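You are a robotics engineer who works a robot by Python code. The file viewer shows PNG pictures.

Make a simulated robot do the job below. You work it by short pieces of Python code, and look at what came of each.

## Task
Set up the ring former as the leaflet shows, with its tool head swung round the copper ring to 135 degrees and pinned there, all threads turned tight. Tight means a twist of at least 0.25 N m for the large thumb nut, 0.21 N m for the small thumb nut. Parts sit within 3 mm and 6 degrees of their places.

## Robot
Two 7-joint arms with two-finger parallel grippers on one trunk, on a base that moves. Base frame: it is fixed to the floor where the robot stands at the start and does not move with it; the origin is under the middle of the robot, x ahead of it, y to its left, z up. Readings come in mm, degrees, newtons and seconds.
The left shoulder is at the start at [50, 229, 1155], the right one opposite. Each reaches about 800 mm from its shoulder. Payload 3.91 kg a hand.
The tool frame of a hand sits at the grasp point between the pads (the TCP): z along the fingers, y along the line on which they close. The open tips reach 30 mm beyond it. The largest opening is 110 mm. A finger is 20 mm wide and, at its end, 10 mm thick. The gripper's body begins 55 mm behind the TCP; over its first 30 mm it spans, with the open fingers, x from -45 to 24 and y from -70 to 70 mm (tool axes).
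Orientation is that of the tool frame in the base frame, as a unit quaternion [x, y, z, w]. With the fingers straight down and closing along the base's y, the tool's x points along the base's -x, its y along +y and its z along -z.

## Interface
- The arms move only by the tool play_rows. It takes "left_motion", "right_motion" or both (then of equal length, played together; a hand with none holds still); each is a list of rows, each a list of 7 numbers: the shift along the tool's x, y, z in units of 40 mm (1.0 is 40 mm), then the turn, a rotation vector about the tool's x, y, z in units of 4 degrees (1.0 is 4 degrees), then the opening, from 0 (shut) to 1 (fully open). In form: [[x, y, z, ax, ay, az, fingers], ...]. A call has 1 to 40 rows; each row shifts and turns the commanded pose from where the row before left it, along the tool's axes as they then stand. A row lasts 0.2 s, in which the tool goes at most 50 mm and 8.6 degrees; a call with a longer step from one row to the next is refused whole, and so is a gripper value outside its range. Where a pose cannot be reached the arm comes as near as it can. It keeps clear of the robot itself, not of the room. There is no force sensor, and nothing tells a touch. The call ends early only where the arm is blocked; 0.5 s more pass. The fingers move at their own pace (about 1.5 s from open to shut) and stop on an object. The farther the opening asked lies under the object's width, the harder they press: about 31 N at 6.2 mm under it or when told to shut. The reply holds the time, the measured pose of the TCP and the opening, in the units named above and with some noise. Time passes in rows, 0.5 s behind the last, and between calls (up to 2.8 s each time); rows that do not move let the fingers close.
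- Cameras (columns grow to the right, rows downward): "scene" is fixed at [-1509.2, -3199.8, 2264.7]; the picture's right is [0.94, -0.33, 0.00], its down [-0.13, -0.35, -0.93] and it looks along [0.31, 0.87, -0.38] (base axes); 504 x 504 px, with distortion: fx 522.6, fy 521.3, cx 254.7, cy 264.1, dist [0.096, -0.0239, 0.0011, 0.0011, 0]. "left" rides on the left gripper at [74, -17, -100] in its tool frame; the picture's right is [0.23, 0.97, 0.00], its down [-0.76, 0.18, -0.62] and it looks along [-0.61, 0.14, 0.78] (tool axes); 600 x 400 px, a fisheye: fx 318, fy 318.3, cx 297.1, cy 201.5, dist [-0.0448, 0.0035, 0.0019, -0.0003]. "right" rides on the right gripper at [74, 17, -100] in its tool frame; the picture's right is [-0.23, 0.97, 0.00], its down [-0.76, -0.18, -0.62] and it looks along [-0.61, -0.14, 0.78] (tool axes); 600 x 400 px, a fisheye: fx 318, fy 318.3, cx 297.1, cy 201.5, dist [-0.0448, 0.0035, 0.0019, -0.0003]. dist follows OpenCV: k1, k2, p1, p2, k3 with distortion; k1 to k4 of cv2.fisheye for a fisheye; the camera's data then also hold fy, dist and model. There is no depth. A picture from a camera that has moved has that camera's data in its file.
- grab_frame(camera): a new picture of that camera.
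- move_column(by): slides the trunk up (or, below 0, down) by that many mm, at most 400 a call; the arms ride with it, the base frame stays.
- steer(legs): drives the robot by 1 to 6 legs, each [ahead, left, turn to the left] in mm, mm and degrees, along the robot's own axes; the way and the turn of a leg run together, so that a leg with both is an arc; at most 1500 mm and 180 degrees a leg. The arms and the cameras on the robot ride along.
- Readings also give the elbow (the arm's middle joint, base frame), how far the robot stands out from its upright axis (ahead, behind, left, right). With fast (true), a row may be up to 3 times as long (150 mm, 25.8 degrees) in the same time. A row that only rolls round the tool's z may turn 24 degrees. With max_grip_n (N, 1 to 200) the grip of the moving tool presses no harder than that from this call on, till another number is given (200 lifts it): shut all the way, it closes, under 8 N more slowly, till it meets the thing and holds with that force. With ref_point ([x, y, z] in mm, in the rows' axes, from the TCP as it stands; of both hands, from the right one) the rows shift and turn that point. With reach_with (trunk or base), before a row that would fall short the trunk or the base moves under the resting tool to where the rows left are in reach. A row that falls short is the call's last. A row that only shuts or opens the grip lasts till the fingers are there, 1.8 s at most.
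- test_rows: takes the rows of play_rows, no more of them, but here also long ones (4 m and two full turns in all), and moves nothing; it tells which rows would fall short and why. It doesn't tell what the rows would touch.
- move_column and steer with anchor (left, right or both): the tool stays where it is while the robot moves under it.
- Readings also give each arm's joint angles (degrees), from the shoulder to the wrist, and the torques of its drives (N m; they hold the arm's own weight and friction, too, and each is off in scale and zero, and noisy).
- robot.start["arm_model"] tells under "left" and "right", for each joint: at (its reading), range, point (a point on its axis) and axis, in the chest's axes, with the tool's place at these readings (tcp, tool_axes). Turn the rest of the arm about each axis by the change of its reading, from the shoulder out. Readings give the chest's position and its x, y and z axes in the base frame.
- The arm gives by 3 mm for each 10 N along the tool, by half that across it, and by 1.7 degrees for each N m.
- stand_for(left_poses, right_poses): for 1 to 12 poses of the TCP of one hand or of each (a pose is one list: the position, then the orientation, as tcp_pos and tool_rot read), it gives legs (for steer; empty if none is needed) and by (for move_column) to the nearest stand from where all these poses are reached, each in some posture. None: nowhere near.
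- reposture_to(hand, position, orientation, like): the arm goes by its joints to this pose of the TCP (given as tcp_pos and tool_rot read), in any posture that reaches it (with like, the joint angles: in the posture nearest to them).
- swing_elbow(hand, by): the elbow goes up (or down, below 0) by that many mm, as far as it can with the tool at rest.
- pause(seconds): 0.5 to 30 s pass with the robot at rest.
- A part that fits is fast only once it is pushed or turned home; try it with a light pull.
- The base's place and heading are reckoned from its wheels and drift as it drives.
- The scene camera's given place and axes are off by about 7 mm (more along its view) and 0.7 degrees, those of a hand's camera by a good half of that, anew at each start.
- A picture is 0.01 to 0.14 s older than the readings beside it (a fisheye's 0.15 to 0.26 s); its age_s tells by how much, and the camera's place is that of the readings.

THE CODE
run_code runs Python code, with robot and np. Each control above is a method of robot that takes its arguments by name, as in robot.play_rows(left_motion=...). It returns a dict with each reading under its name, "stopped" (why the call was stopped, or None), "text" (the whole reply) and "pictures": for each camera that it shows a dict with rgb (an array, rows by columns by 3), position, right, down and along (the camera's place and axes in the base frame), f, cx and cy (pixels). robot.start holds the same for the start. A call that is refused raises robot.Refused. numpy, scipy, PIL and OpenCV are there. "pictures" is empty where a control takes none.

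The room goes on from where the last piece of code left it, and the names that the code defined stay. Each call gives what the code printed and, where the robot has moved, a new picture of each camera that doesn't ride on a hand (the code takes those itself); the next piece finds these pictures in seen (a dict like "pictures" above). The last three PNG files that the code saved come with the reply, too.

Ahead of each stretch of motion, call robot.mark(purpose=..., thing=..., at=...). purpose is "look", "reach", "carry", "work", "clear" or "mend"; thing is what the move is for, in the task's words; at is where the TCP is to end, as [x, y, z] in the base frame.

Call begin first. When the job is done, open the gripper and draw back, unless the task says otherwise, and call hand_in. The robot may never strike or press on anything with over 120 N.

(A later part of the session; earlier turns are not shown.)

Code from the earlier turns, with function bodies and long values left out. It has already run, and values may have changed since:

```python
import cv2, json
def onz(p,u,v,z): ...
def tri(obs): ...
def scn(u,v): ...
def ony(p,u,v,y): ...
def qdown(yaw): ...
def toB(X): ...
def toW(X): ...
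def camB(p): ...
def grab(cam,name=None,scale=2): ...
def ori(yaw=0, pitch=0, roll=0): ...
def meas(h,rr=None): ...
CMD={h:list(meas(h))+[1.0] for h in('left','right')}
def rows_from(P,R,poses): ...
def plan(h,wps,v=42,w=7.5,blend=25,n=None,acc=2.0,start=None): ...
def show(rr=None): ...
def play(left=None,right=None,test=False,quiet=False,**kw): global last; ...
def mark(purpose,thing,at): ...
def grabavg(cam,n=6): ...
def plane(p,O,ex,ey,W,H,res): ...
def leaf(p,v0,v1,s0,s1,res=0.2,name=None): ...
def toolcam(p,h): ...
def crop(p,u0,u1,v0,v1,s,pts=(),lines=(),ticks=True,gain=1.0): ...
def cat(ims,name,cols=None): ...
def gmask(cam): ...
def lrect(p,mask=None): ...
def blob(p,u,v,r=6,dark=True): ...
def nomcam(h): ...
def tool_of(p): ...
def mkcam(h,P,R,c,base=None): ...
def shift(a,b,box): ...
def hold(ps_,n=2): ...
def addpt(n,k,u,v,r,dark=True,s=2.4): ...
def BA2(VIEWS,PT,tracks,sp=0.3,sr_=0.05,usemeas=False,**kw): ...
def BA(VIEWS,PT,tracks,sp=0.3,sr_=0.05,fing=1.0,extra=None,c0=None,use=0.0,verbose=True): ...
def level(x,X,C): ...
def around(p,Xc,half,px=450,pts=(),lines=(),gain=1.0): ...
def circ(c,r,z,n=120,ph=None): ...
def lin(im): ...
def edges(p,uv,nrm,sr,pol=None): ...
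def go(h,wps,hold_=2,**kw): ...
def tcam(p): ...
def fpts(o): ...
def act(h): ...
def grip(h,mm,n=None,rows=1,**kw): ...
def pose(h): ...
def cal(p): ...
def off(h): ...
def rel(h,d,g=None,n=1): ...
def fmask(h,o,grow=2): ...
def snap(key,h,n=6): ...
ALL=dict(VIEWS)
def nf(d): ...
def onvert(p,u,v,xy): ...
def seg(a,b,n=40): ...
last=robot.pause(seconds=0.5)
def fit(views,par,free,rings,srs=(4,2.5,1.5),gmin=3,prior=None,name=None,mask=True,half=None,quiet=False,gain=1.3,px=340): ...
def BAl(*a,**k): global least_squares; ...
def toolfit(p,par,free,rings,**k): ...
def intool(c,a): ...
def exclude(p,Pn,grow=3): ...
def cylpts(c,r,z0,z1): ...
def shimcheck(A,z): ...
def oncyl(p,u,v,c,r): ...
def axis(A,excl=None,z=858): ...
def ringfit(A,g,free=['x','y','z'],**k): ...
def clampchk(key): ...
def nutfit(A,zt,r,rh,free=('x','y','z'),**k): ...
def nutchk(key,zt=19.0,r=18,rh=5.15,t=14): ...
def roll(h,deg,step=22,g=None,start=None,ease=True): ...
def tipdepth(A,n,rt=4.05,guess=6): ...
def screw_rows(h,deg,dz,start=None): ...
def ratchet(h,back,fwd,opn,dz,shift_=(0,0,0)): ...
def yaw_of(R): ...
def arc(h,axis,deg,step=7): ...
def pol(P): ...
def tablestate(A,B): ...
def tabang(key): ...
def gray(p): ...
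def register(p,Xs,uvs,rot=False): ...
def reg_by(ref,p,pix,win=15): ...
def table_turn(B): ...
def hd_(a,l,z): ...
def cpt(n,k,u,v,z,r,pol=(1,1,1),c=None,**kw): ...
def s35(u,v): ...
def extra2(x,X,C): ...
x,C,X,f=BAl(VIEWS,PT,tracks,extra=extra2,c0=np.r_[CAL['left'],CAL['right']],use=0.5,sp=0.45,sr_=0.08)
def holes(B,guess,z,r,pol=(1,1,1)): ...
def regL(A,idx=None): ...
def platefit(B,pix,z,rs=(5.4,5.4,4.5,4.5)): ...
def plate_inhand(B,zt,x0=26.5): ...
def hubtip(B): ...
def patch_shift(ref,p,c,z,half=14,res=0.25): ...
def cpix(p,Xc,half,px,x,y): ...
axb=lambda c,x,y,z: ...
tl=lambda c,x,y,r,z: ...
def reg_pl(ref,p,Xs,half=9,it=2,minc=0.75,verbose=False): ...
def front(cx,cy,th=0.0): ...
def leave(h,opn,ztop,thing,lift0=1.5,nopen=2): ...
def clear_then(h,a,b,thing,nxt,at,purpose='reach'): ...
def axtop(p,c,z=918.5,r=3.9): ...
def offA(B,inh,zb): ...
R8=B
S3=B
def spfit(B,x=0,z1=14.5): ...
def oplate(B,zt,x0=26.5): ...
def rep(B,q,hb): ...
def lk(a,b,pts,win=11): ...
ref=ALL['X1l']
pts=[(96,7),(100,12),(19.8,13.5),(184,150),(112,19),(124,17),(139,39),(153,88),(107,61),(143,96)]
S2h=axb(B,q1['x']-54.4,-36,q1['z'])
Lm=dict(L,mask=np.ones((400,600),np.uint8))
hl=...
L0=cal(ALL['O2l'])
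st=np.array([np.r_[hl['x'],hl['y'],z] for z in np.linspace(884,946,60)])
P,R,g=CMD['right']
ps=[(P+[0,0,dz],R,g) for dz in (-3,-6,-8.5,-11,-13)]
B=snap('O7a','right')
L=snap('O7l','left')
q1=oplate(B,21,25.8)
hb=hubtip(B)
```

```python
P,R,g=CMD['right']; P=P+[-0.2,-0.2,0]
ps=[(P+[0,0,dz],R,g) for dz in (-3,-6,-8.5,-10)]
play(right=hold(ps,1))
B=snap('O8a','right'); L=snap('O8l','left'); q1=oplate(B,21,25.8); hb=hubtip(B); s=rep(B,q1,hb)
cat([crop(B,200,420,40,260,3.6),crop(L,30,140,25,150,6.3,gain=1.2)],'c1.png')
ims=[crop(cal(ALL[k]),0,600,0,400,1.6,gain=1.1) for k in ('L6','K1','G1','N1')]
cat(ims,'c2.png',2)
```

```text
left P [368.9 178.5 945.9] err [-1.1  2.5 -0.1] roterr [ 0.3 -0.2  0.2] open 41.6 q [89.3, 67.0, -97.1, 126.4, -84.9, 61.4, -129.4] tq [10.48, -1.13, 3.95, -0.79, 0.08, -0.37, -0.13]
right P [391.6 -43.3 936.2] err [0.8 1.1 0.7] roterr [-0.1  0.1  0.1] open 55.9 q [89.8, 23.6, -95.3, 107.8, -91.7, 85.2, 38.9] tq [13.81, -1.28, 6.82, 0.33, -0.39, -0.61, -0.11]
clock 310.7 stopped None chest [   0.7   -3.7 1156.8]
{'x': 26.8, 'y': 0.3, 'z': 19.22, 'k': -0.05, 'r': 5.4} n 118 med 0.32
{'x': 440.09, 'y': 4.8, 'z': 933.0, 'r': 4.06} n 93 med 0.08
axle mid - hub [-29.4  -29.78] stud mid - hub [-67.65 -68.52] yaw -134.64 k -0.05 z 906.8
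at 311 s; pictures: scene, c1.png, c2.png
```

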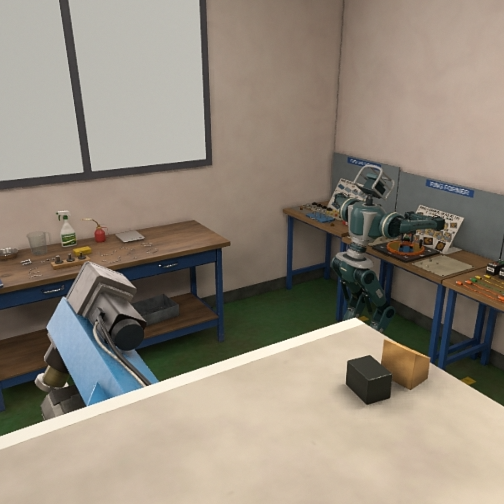

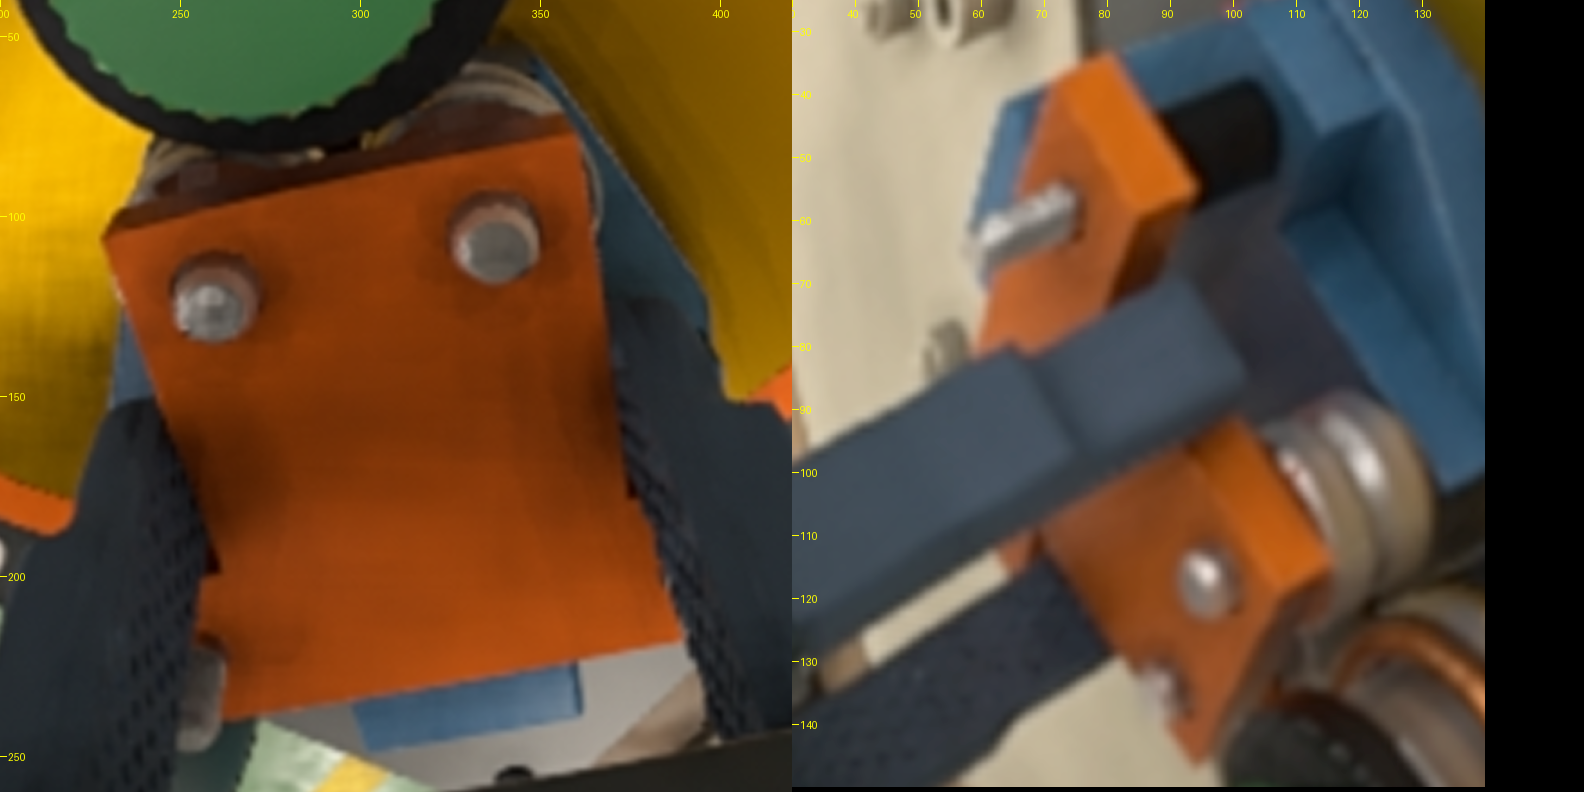

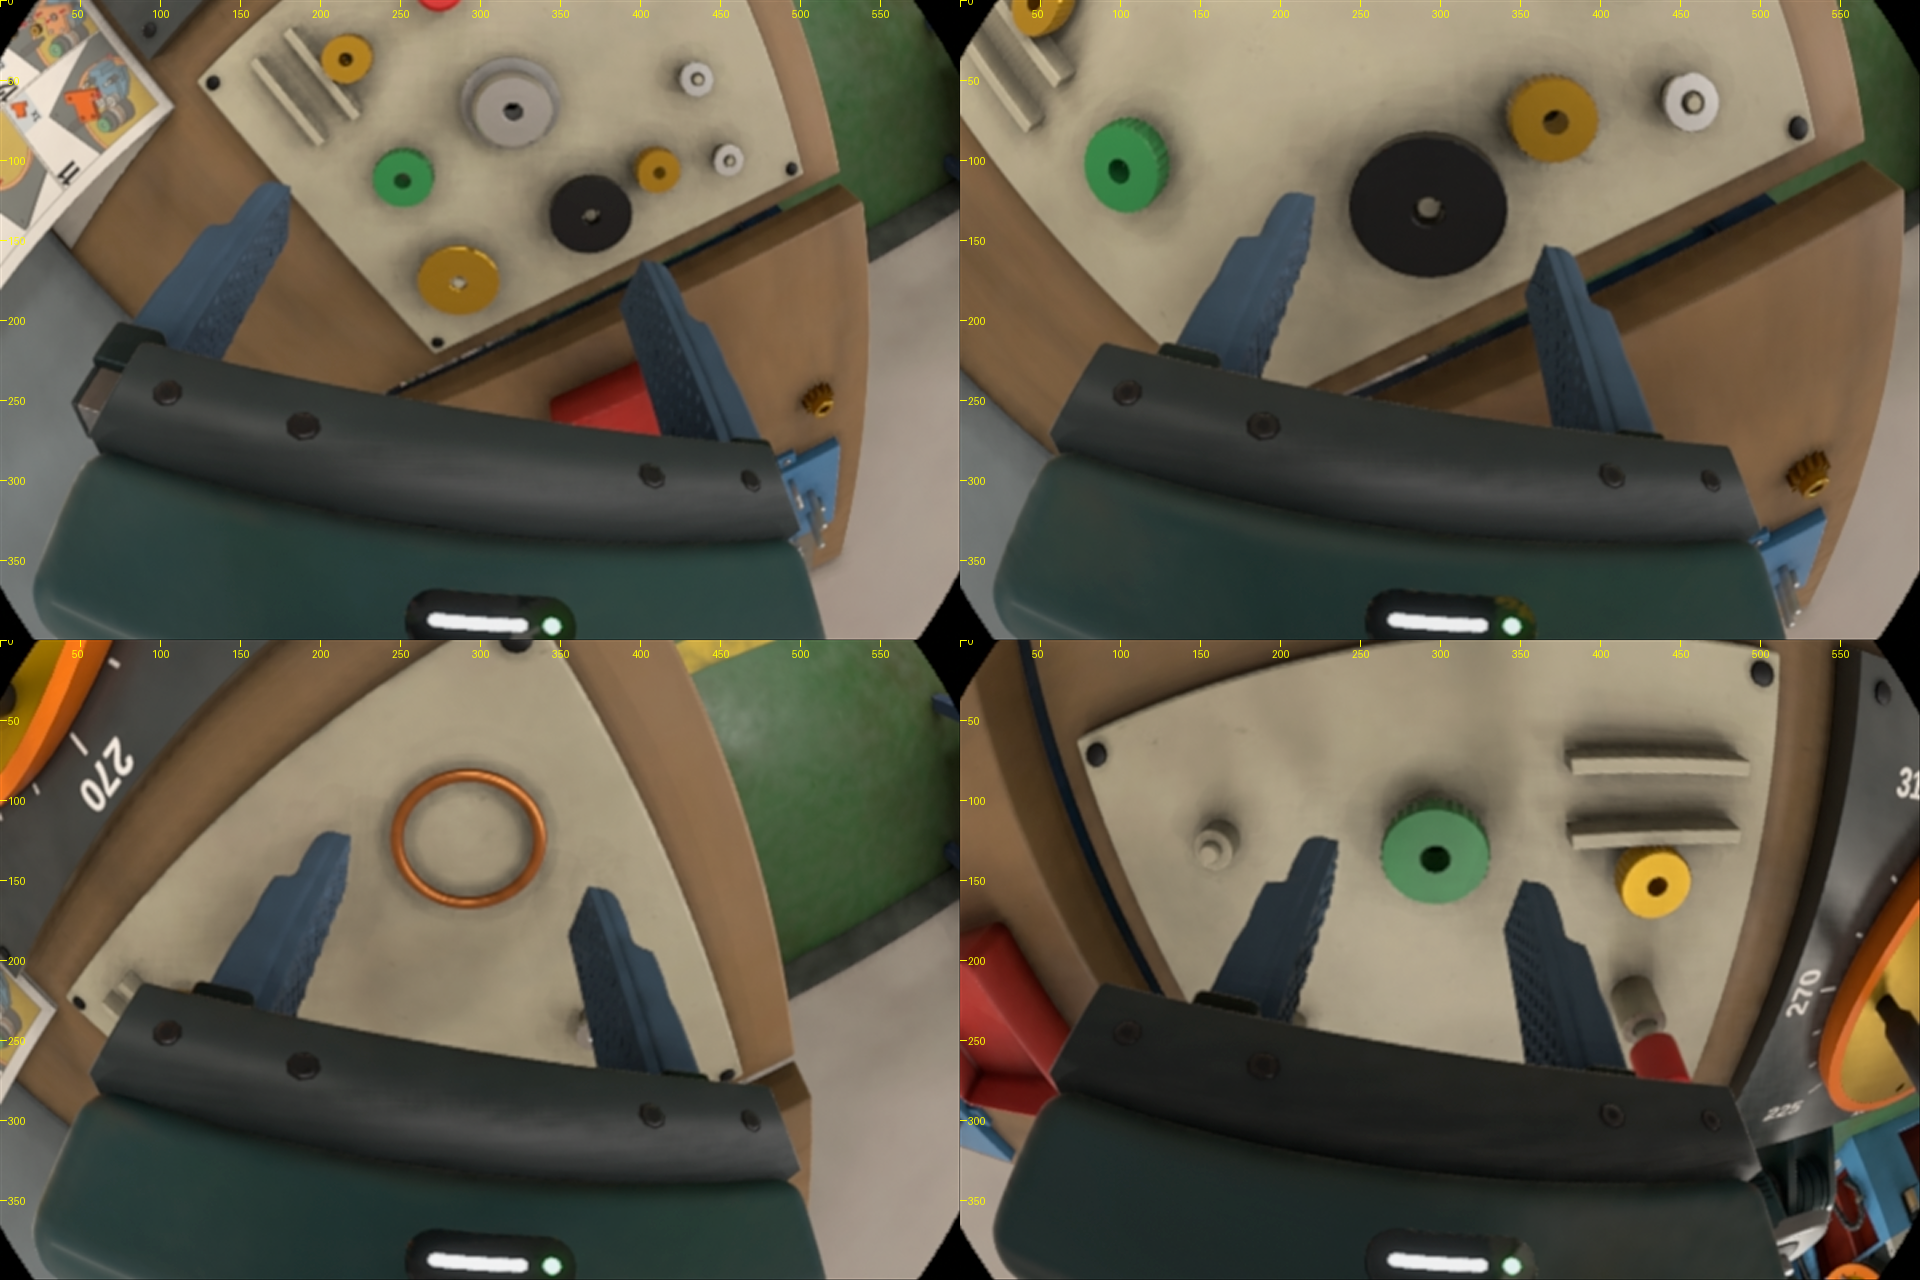

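```python
a=leave('right',68,985,'orange plate',lift0=1.0)
b=plan('right',[((410,-120,1000),ori(-155),60),((455,-300,1000),ori(-215),60)],start=a[-1],v=42,w=8,acc=1.5)
t=robot.test_rows(right_motion=rows_from(CMD['right'][0],CMD['right'][1],a+b)); print(t['text'])
if 'every row' in t['text']:
    mark('clear','orange plate',b[-1][0]); play(right=hold(a+b))
    B=snap('E1r','right'); L=snap('E1l','left')
    cat([crop(B,0,600,0,400,1.8,gain=1.1),crop(L,30,180,10,160,4.8,gain=1.2)],'c1.png')
Vw=[cal(ALL[k]) for k in ('K1','K2','M1')]+[C['L6']]
cat([around(p,c,28,330,gain=1.1) for c in ((343,380,836),(340,435,836),(388,428,836)) for p in Vw]+[around(p,(512,273,836),40,330) for p in (cal(ALL['N1']),cal(ALL['N2']),C['L6'],cal(ALL['P2']))],'c2.png',4)
```

```text
every row is in reach
left P [368.9 178.8 945.8] err [-1.1  2.8 -0.2] roterr [ 0.2 -0.   0.3] open 41.6 q [89.5, 67.0, -97.0, 126.5, -84.6, 61.6, -129.4] tq [11.01, -1.26, 4.32, -0.91, 0.13, -0.29, -0.01]
right P [ 455.  -302.   999.2] err [-0.  -2.  -0.8] roterr [0.2 0.2 0.2] open 60.4 q [97.5, 59.9, -93.4, 102.7, -85.5, 92.1, 77.7] tq [12.0, -1.6, 6.23, 0.52, -0.1, 0.01, -0.07]
clock 314.6 stopped None chest [   1.   -3. 1154.]
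at 315 s; pictures: scene, c2.png
```

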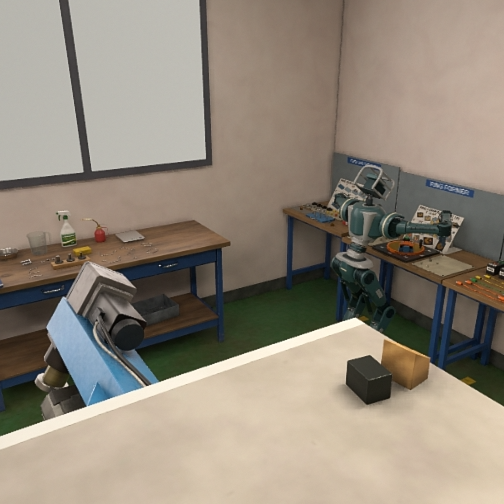

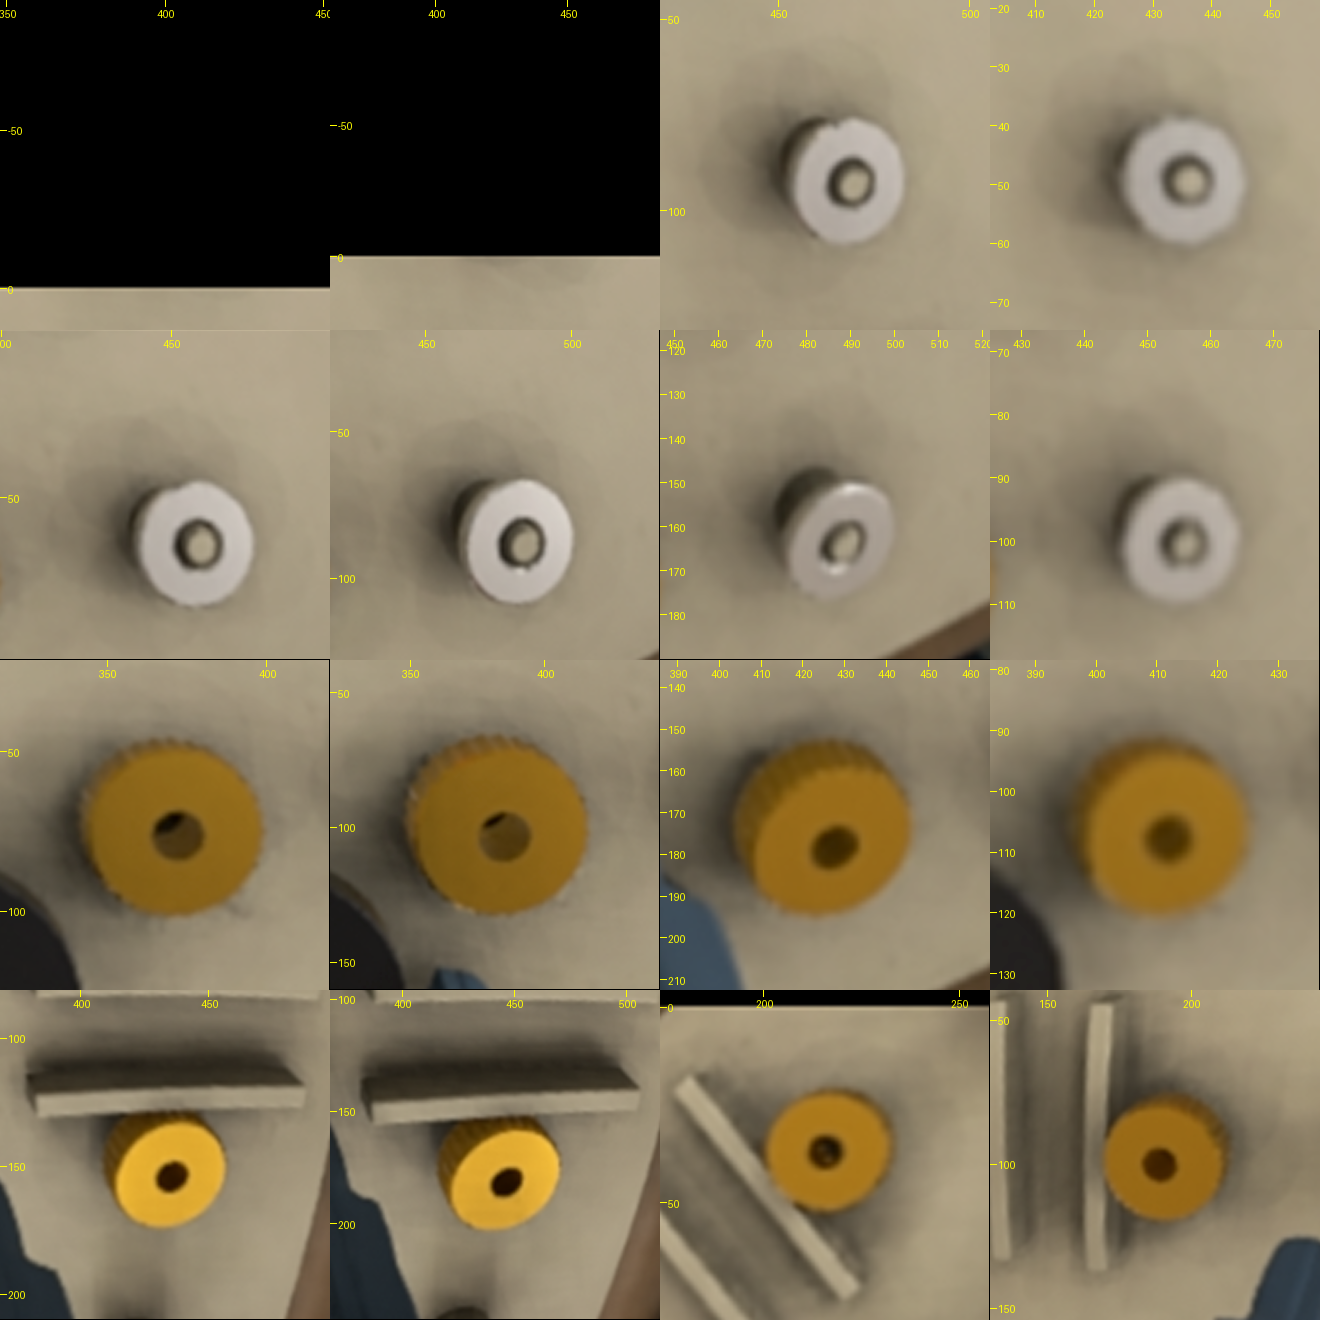

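```python
cat([crop(B,0,600,0,400,1.6,gain=1.1),crop(L,30,180,10,160,4.8,gain=1.2)],'c1.png')
WS=[dict(r='r',z='z',side='far',pol=[-1,-1,-1.5]),dict(r='rh',z='z',pol=[1,1,1])]
sw1=fit([cal(ALL['M1']),cal(ALL['M2']),C['L6']],dict(x=341,y=381,z=839,r=10.3,rh=4.6),['x','y','z','r','rh'],WS,gmin=1.5,srs=(6,4,2.5,1.5))
sw2=fit(Vw,dict(x=338,y=436,z=839,r=10.3,rh=4.6),['x','y','z','r','rh'],WS,gmin=1.5,srs=(6,4,2.5,1.5))
NB=[dict(r='r',z='z',side='far',pol=[0,0.3,1]),dict(r='rh',z='z',pol=[1,0.6,0])]
n2=fit(Vw,dict(x=388,y=428,z=842.5,r=14.5,rh=4.2),['x','y','z','r','rh'],NB,gmin=1.5)
Vn=[cal(ALL['N1']),cal(ALL['N2']),C['L6'],cal(ALL['P2'])]
n1=fit(Vn,dict(x=509.5,y=272.5,z=842.5,r=14.5,rh=4.2),['x','y','z','r','rh'],NB,gmin=1.5)
ob=[cpix(Vn[0],(512,273,836),40,330,37,1117-990),cpix(Vn[1],(512,273,836),40,330,374-330,1124-990),cpix(Vn[2],(512,273,836),40,330,860-660,1288-990),cpix(Vn[3],(512,273,836),40,330,1106-990,1271-990)]
print('rail corner',tri(ob))
R9=cal(ALL['R9a']); S4=cal(ALL['S4a'])
print('post',tri([(R8,197,74),(R9,181.5,92.5),(S3,326,21),(S4,334.5,29)]))
print('post2',tri([(R8,185,126),(R9,169,150.5),(S3,292,69),(S4,296.5,83)]))
cat(sw1['ims']+sw2['ims']+n2['ims']+n1['ims'],'c2.png',5)
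```

```text
{'x': 340.54, 'y': 382.56, 'z': 841.35, 'r': 10.53, 'rh': 4.56} n 410 med 0.22
{'x': 339.02, 'y': 435.32, 'z': 838.58, 'r': 10.96, 'rh': 7.16} n 220 med 0.53
{'x': 387.72, 'y': 428.29, 'z': 841.33, 'r': 14.46, 'rh': 4.3} n 539 med 0.41
{'x': 509.32, 'y': 272.94, 'z': 841.53, 'r': 15.32, 'rh': 4.13} n 440 med 0.24
rail corner (array([524.13, 305.3 , 838.04]), [array([0.9, 0.7]), array([-1.5, -0.4]), array([ 0.3, -0.3]), array([-0.7, -0.2])])
post (array([344.07, -65.75, 907.2 ]), [array([0.9, 2.3]), array([-0. , -0.3]), array([ 0.7, -2.3]), array([-1.4,  0. ])])
post2 (array([370.41, -91.4 , 906.47]), [array([-0.3,  0.5]), array([-0.2, -1.5]), array([ 1.5, -0.7]), array([-1.2,  1.8])])
at 315 s; pictures: c1.png, c2.png
```

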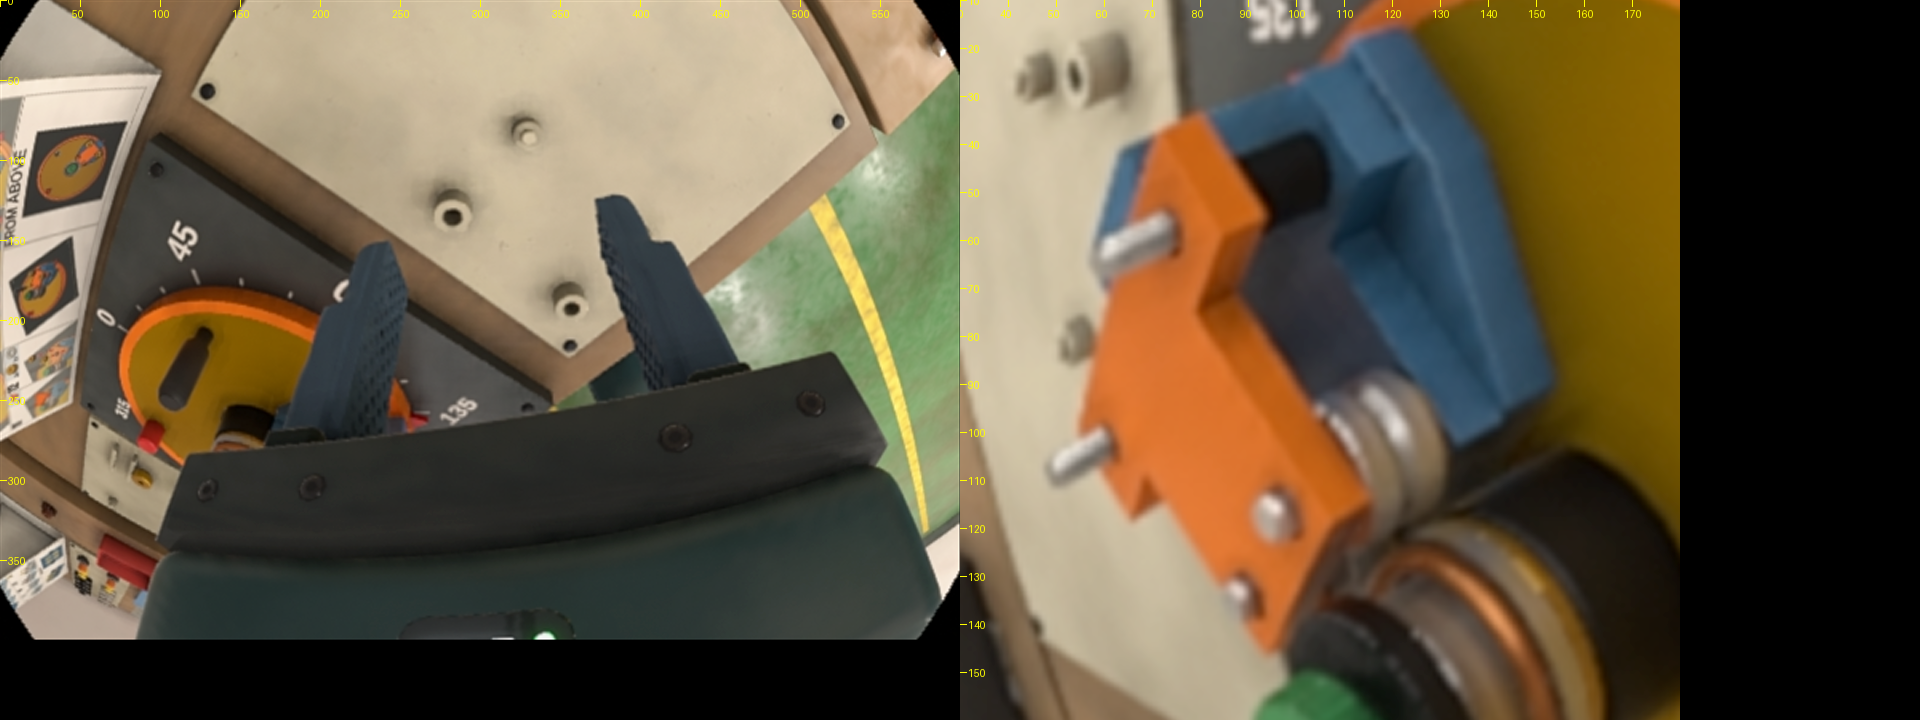

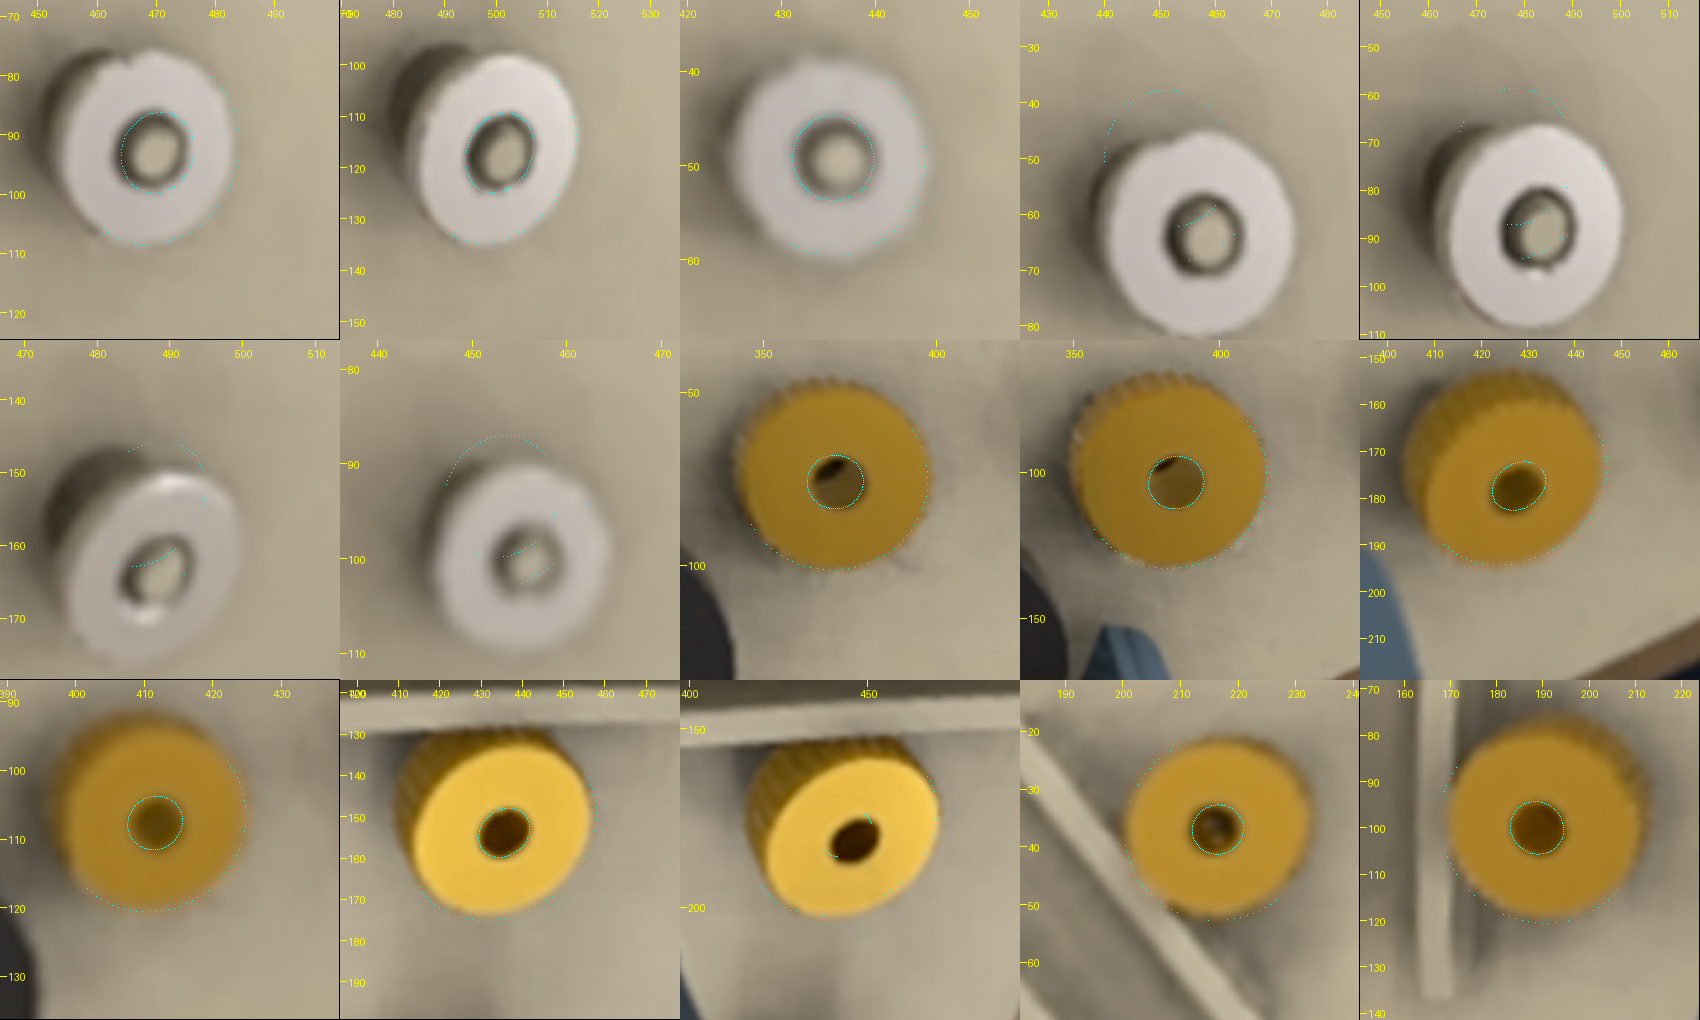

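```python
ps=hold(plan('left',[((345,360,925),ori(40),34),((340.5,382.6,905),ori(45),34),((340.5,382.6,882),ori(45),34)],v=42,w=8,acc=1.5))
t=robot.test_rows(left_motion=rows_from(CMD['left'][0],CMD['left'][1],ps)); print(t['text'])
if 'every row' in t['text']:
    mark('reach','steel washer',(340.5,382.6,862.5)); play(left=ps)
    A=snap('T1','left'); print(A['P'])
    w=fit([A],dict(x=340.5,y=382.6,z=840,r=10.4,rh=4.6),['x','y','r','rh'],WS,gmin=1.5,px=500)
    w3=fit([A,cal(ALL['M1']),cal(ALL['M2']),C['L6']],dict(x=w['x'],y=w['y'],z=840,r=10.4,rh=4.6),['x','y','z','r','rh'],WS,gmin=1.5,px=500)
    sw2=fit([A]+Vw,dict(x=339,y=439.5,z=840,r=10.4,rh=4.6),['x','y','z','r','rh'],WS,gmin=1.5,srs=(5,4,2.5,1.5),px=500)
    cat(w['ims']+sw2['ims'][:1]+[crop(A,150,450,40,290,2)],'c1.png')
```

```text
every row is in reach
left P [338. 384. 882.] err [-2.5  1.4 -0. ] roterr [0.5 0.  0.4] open 34.0 q [83.5, 86.3, -100.0, 120.3, -99.2, 76.3, -99.5] tq [8.0, 0.47, 4.28, 0.01, -0.08, 0.06, -0.01]
right P [ 454.9 -301.7  999.3] err [-0.1 -1.7 -0.7] roterr [0.2 0.1 0.3] open 60.4 q [97.5, 59.8, -93.4, 102.7, -85.5, 92.1, 77.7] tq [11.86, -1.42, 6.14, -0.07, -0.04, -0.04, -0.05]
clock 317.1 stopped None chest [   1.   -3. 1154.]
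[338.61 384.62 881.76]
{'x': 340.33, 'y': 383.66, 'z': 840.0, 'r': 10.91, 'rh': 4.56} n 142 med 0.19
{'x': 340.15, 'y': 383.22, 'z': 840.43, 'r': 10.72, 'rh': 4.54} n 517 med 0.31
{'x': 338.36, 'y': 444.44, 'z': 837.67, 'r': 10.65, 'rh': 4.8} n 545 med 0.26
at 317 s; pictures: scene, c1.png
```

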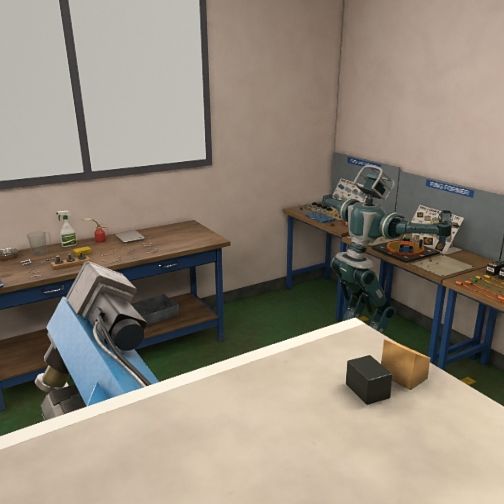

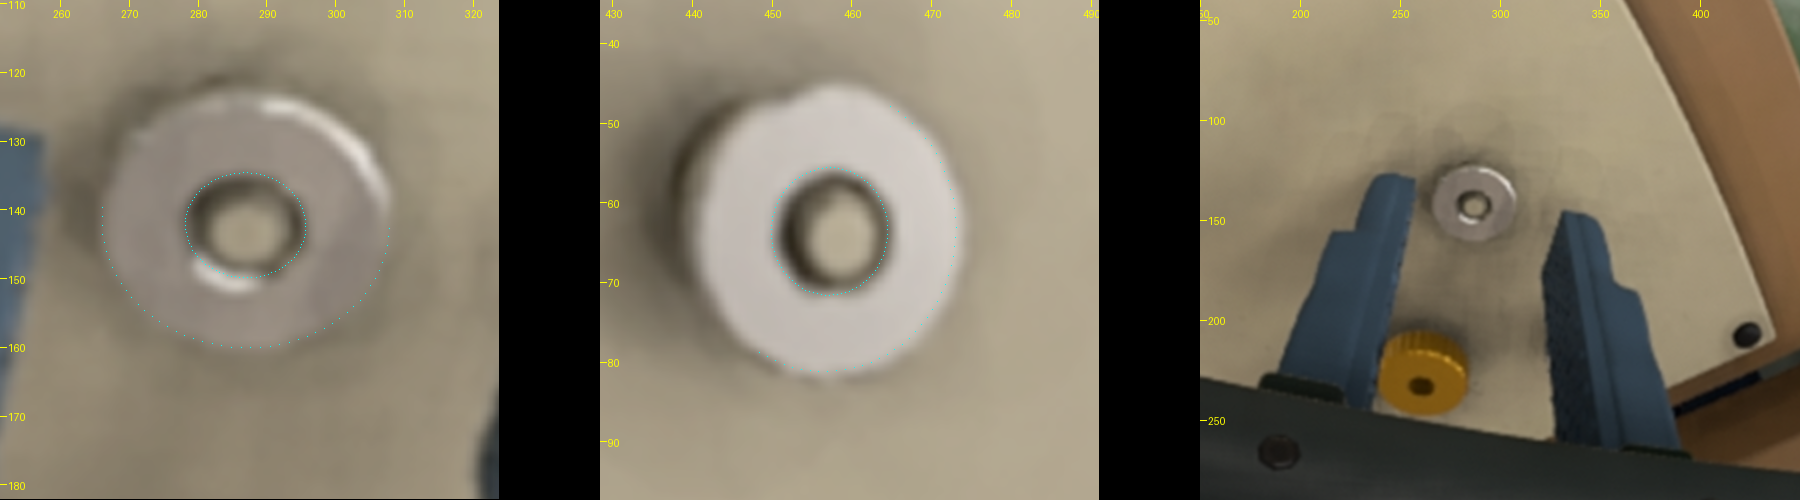

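```python
P=np.array([341.6,382.0,862.0])
go('left',[(P,None,31)],hold_=1,v=12,quiet=True)
grip('left',0,rows=2)
A=snap('T2','left'); print(A['P'])
w=fit([A],dict(x=340.3,y=383.6,z=840,r=10.8,rh=4.55),['x','y','rh'],WS,gmin=1.5,px=600); wi=A['R'].T@(np.array([w['x'],w['y'],w['z']])-A['P']); print(wi)
ims=w['ims']
if 19.5<last['left_opening']<23 and np.hypot(*wi[:2])<2.5:
    P0=CMD['left'][0].copy(); tg=np.array([396.8,-90.5])-(ori(45)@wi)[:2]
    wp=[(P0+[0,0,35],None,None),((358,230,985),None,None),((393,-60,990),None,None),((tg[0],tg[1],989),None,None),((tg[0],tg[1],986),None,None)]
    ps=hold(plan('left',wp,v=42,blend=15))
    t=robot.test_rows(left_motion=rows_from(CMD['left'][0],CMD['left'][1],ps)); print(t['text'])
    if 'every row' in t['text']:
        mark('carry','steel washer',(tg[0],tg[1],947.5))
        play(left=ps)
        A=snap('T3','left'); print(A['P'])
        ims+=[crop(A,240,340,90,190,6,gain=1.2,lines=[circ((396.5,-89.2),3.1,932)]),crop(A,150,450,0,300,2)]
cat(ims,'c1.png')
```

```text
left P [340.1 383.6 861.7] err [-1.5  1.6 -0.3] roterr [0.5 0.  0.4] open 21.2 q [81.2, 85.1, -101.3, 118.9, -101.1, 73.1, -99.0] tq [7.46, 1.23, 3.81, -0.03, -0.07, 0.11, -0.03]
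right P [ 454.9 -301.7  999.3] err [-0.1 -1.7 -0.7] roterr [0.2 0.1 0.3] open 60.4 q [97.5, 59.8, -93.4, 102.7, -85.5, 92.1, 77.7] tq [12.03, -1.14, 6.55, 0.03, -0.03, -0.07, -0.07]
clock 319.2 stopped None chest [   1.1   -3.1 1154. ]
[339.86 383.93 861.65]
{'x': 339.89, 'y': 383.93, 'z': 840.0, 'r': 10.8, 'rh': 4.56} n 116 med 0.2
[ 0.07 -0.11 21.65]
every row is in reach
left P [396.8 -89.4 985.6] err [ 0.   0.9 -0.4] roterr [ 0.1 -0.1  0.2] open 21.2 q [96.3, 0.6, -93.3, 87.6, -83.6, 87.2, -47.9] tq [15.97, -0.21, 5.32, -1.59, -0.09, 0.02, -0.02]
right P [ 454.9 -301.6  999.2] err [-0.1 -1.6 -0.8] roterr [0.2 0.1 0.3] open 60.4 q [97.2, 59.8, -93.2, 102.8, -85.7, 92.1, 77.7] tq [11.75, -0.67, 6.41, 0.14, -0.01, -0.09, -0.02]
clock 322.7 stopped None chest [   0.3   -2.7 1155.4]
[396.46 -88.85 985.37]
at 323 s; pictures: scene, c1.png
```

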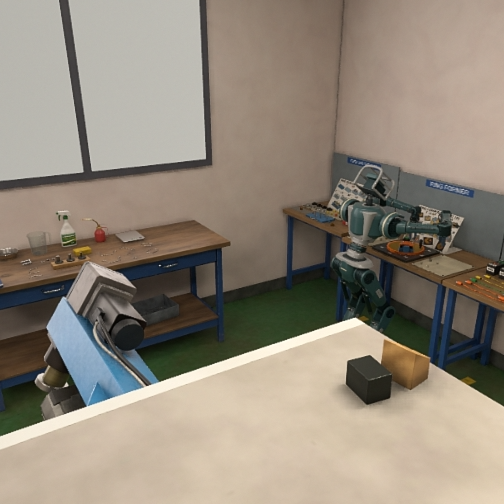

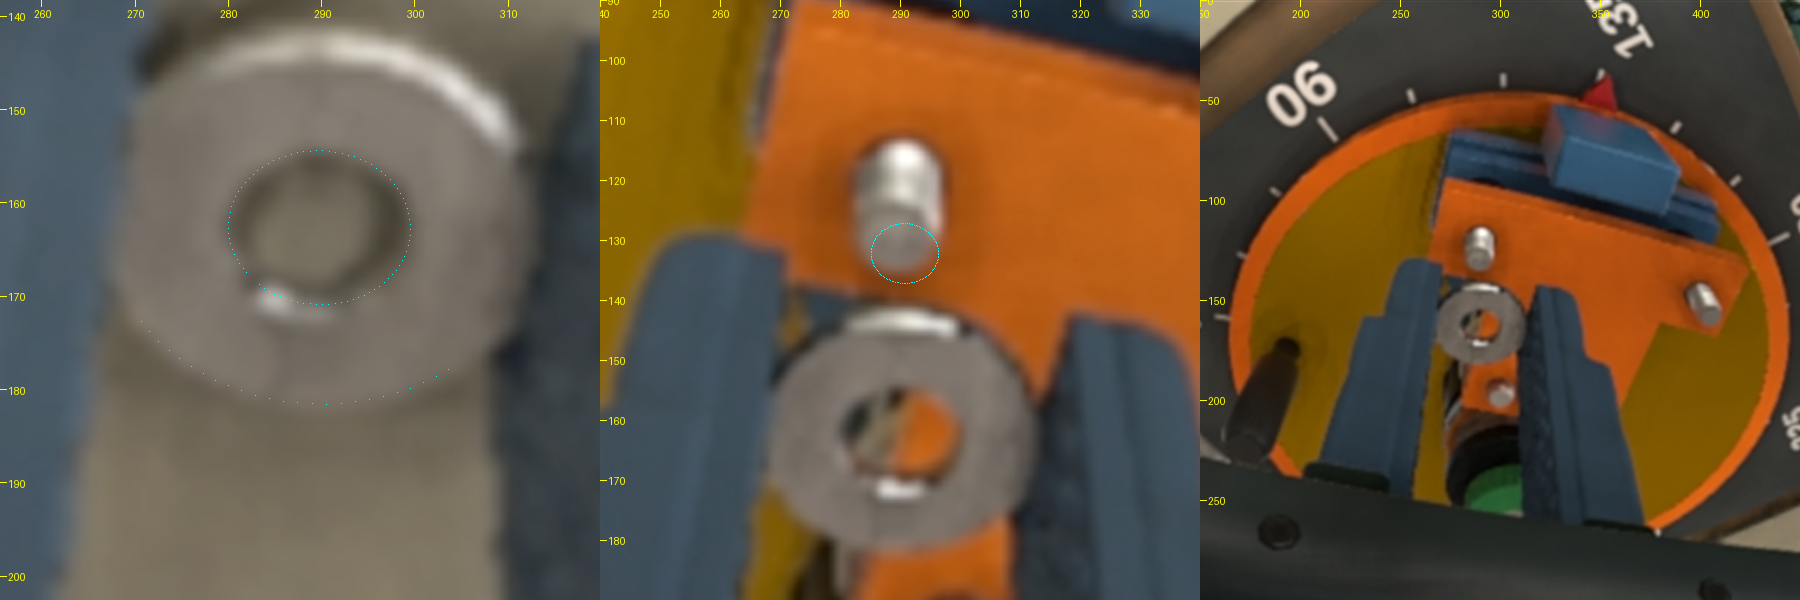

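```python
T3=A
tS=onz(T3,289.3,130.0,932); d=tS-axb(T3,wi[0],wi[1],24.5); print(tS,d)
P=CMD['left'][0]+[d[0]*0.8,d[1]*0.8,0]; P[2]=960
go('left',[(P,None,None)],v=12)
A=snap('T4','left'); print(A['P'])
LMT=[np.r_[onz(T3,404,155.5,932),7],onz(T3,272.5,93.5,915.2),onz(T3,380,162,915.2),onz(T3,424,134.5,915.2),np.r_[onz(T3,301,40,839),9],np.r_[onz(T3,256,48,839),9]]
A9=reg_pl(T3,A,LMT,verbose=True); d=tS-axb(A9,wi[0],wi[1],24.5); print(A9['P'],d)
cat([crop(A9,260,320,130,190,10,gain=1.3,lines=[circ(tS,3.1,932)]),crop(A9,260,320,130,190,10,gain=1.3)],'c1.png')
```

```text
[396.46 -90.85 932.  ] [  0.    -1.9  -28.87]
left P [396.5 -89.8 958.9] err [-0.3  2.1 -1.1] roterr [ 0.  -0.1  0.2] open 21.2 q [93.9, 0.3, -95.4, 87.5, -85.9, 84.9, -47.8] tq [15.7, -1.2, 4.75, -1.61, -0.1, 0.13, -0.08]
right P [ 454.9 -301.7  999.3] err [-0.1 -1.7 -0.7] roterr [0.2 0.1 0.3] open 60.4 q [97.2, 59.8, -93.2, 102.8, -85.7, 92.1, 77.7] tq [11.8, -1.19, 6.22, 0.18, 0.01, -0.06, -0.04]
clock 324.2 stopped None chest [   0.4   -2.8 1155.4]
[396.18 -89.35 958.29]
reg [ 0.74 -0.57  0.55 -0.01 -0.03  0.11] res 0.35
[345.8 -42.8 932. ] [ 0.02 -0.04  0.97]
[ 396.8 -109.5  915.2] [-0.63 -0.84  0.93]
[361.7 -34.4 915.2] [-0.1   0.22  0.99]
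[326.9 -39.2 915.2] [0.4  0.45 0.94]
[ 372.3 -117.3  839. ] [-0.04 -0.03  0.99]
[ 405.6 -130.4  839. ] [ 0.04 -0.07  1.  ]
reg [ 0.07  0.03 -0.02 -0.01  0.    0.04] res 0.32
[396.99 -89.89 958.83] [-0.53 -0.83 -2.33]
at 324 s; pictures: scene, c1.png
```

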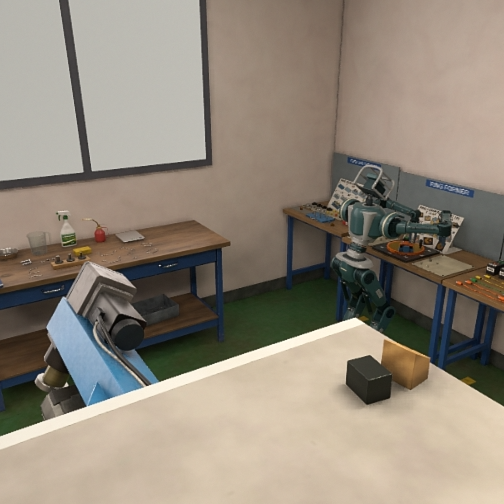

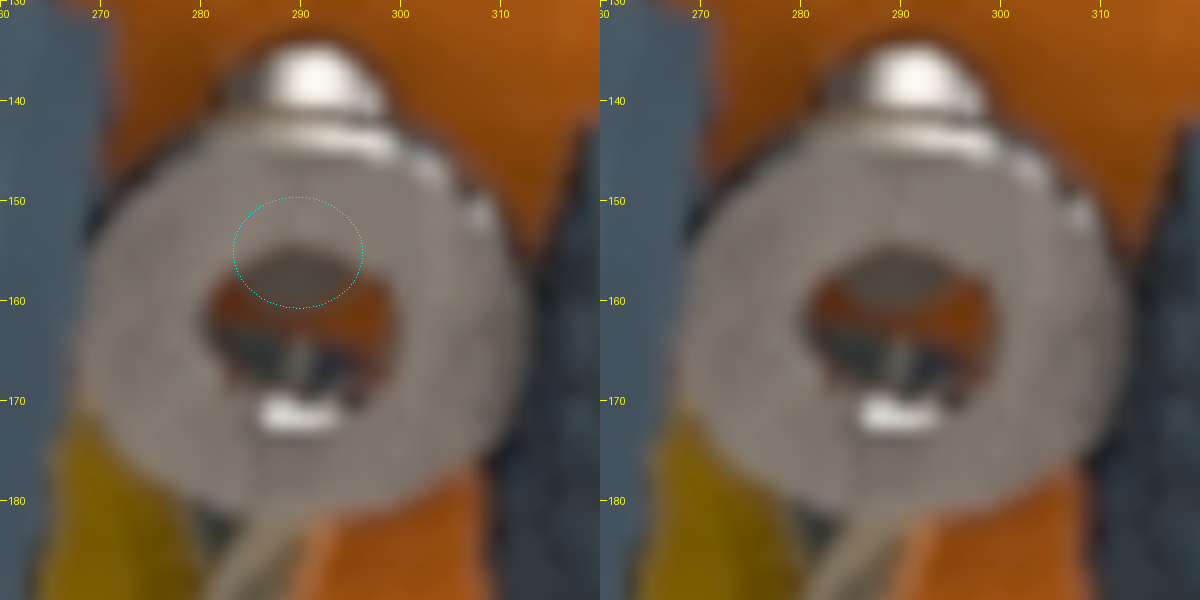

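```python
P,R,g=CMD['left']; P=P+[-0.5,-0.8,0]
ps=[(P+[0,0,dz],R,g) for dz in (-0.5,-2.5,-5,-7)]
play(left=hold(ps,1))
A=snap('T5','left'); A9=reg_pl(T3,A,LMT); d=tS-axb(A9,wi[0],wi[1],24.5); print(A9['P'],d)
cat([crop(A9,260,320,130,190,10,gain=1.3)],'c1.png')
```

```text
left P [395.9 -91.6 951.8] err [-0.4  1.1 -1.2] roterr [ 0.1 -0.1  0.2] open 21.2 q [93.1, 0.0, -96.1, 87.3, -86.6, 84.2, -47.7] tq [15.74, -1.04, 5.13, -0.91, -0.16, -0.01, -0.02]
right P [ 454.9 -301.7  999.3] err [-0.1 -1.7 -0.7] roterr [0.2 0.1 0.3] open 60.4 q [97.2, 59.8, -93.2, 102.8, -85.7, 92.1, 77.7] tq [11.56, -1.05, 6.22, -0.09, -0.01, -0.06, -0.05]
clock 325.3 stopped None chest [   0.4   -2.8 1155.4]
reg [ 1.13 -0.36  0.54 -0.03 -0.03  0.07] res 0.55
reg [ 0.03  0.01  0.2  -0.02 -0.    0.05] res 0.51
[397.1  -90.65 951.95] [-0.64 -0.09  4.55]
at 325 s; pictures: scene, c1.png
```

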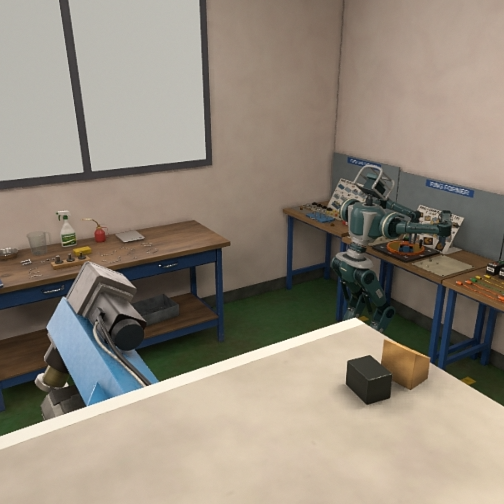

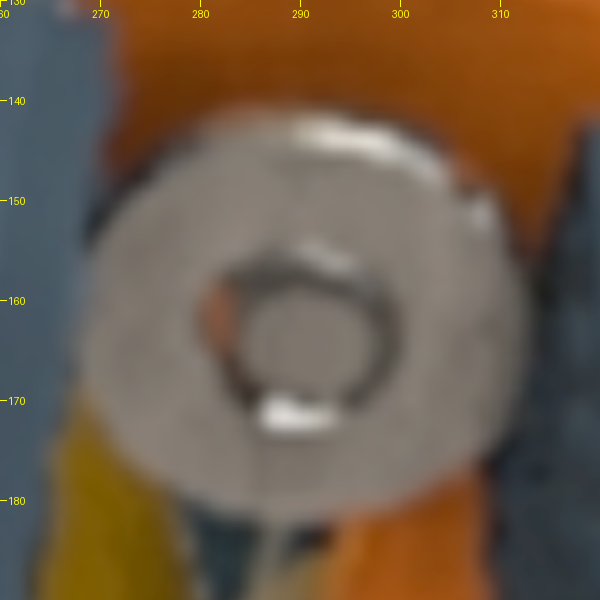

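```python
P,R,g=CMD['left']
play(left=hold([(P+[-0.3,0,dz],R,g) for dz in (-2.5,-4.5)],1),quiet=True)
a=leave('left',31,980,'steel washer',lift0=0)
b=plan('left',[((390,-30,988),None,33),((345,380,955),None,34),((339.8,442.5,915),None,34),((339.8,442.5,882),None,34)],start=a[-1],v=44,w=8,acc=1.5)
if clear_then('left',a,b,'steel washer','steel washer',(338.6,443.5,862)):
    A=snap('T6','left'); print(A['P'])
    w=fit([A],dict(x=338.6,y=443.5,z=840,r=10.8,rh=4.6),['x','y','r','rh'],WS,gmin=1.5,px=500,srs=(5,4,2.5,1.5))
    cat(w['ims']+[crop(A,150,450,40,290,2)],'c1.png')
```

```text
left P [338.4 444.3 882.2] err [-1.4  1.8  0.2] roterr [ 0.  -0.1  0.2] open 33.2 q [84.8, 91.1, -101.1, 112.9, -96.6, 74.8, -112.1] tq [7.6, 0.85, 3.94, -0.36, -0.15, 0.17, -0.01]
right P [ 454.9 -301.7  999.3] err [-0.1 -1.7 -0.7] roterr [0.2 0.1 0.3] open 60.4 q [97.5, 59.8, -93.9, 102.8, -85.7, 91.6, 77.7] tq [12.07, -1.62, 6.41, -0.11, 0.03, -0.03, -0.1]
clock 331.2 stopped None chest [   0.7   -2.9 1158.2]
[338.65 444.13 882.69]
{'x': 339.7, 'y': 444.18, 'z': 840.0, 'r': 10.85, 'rh': 4.61} n 141 med 0.2
at 331 s; pictures: scene, c1.png
```

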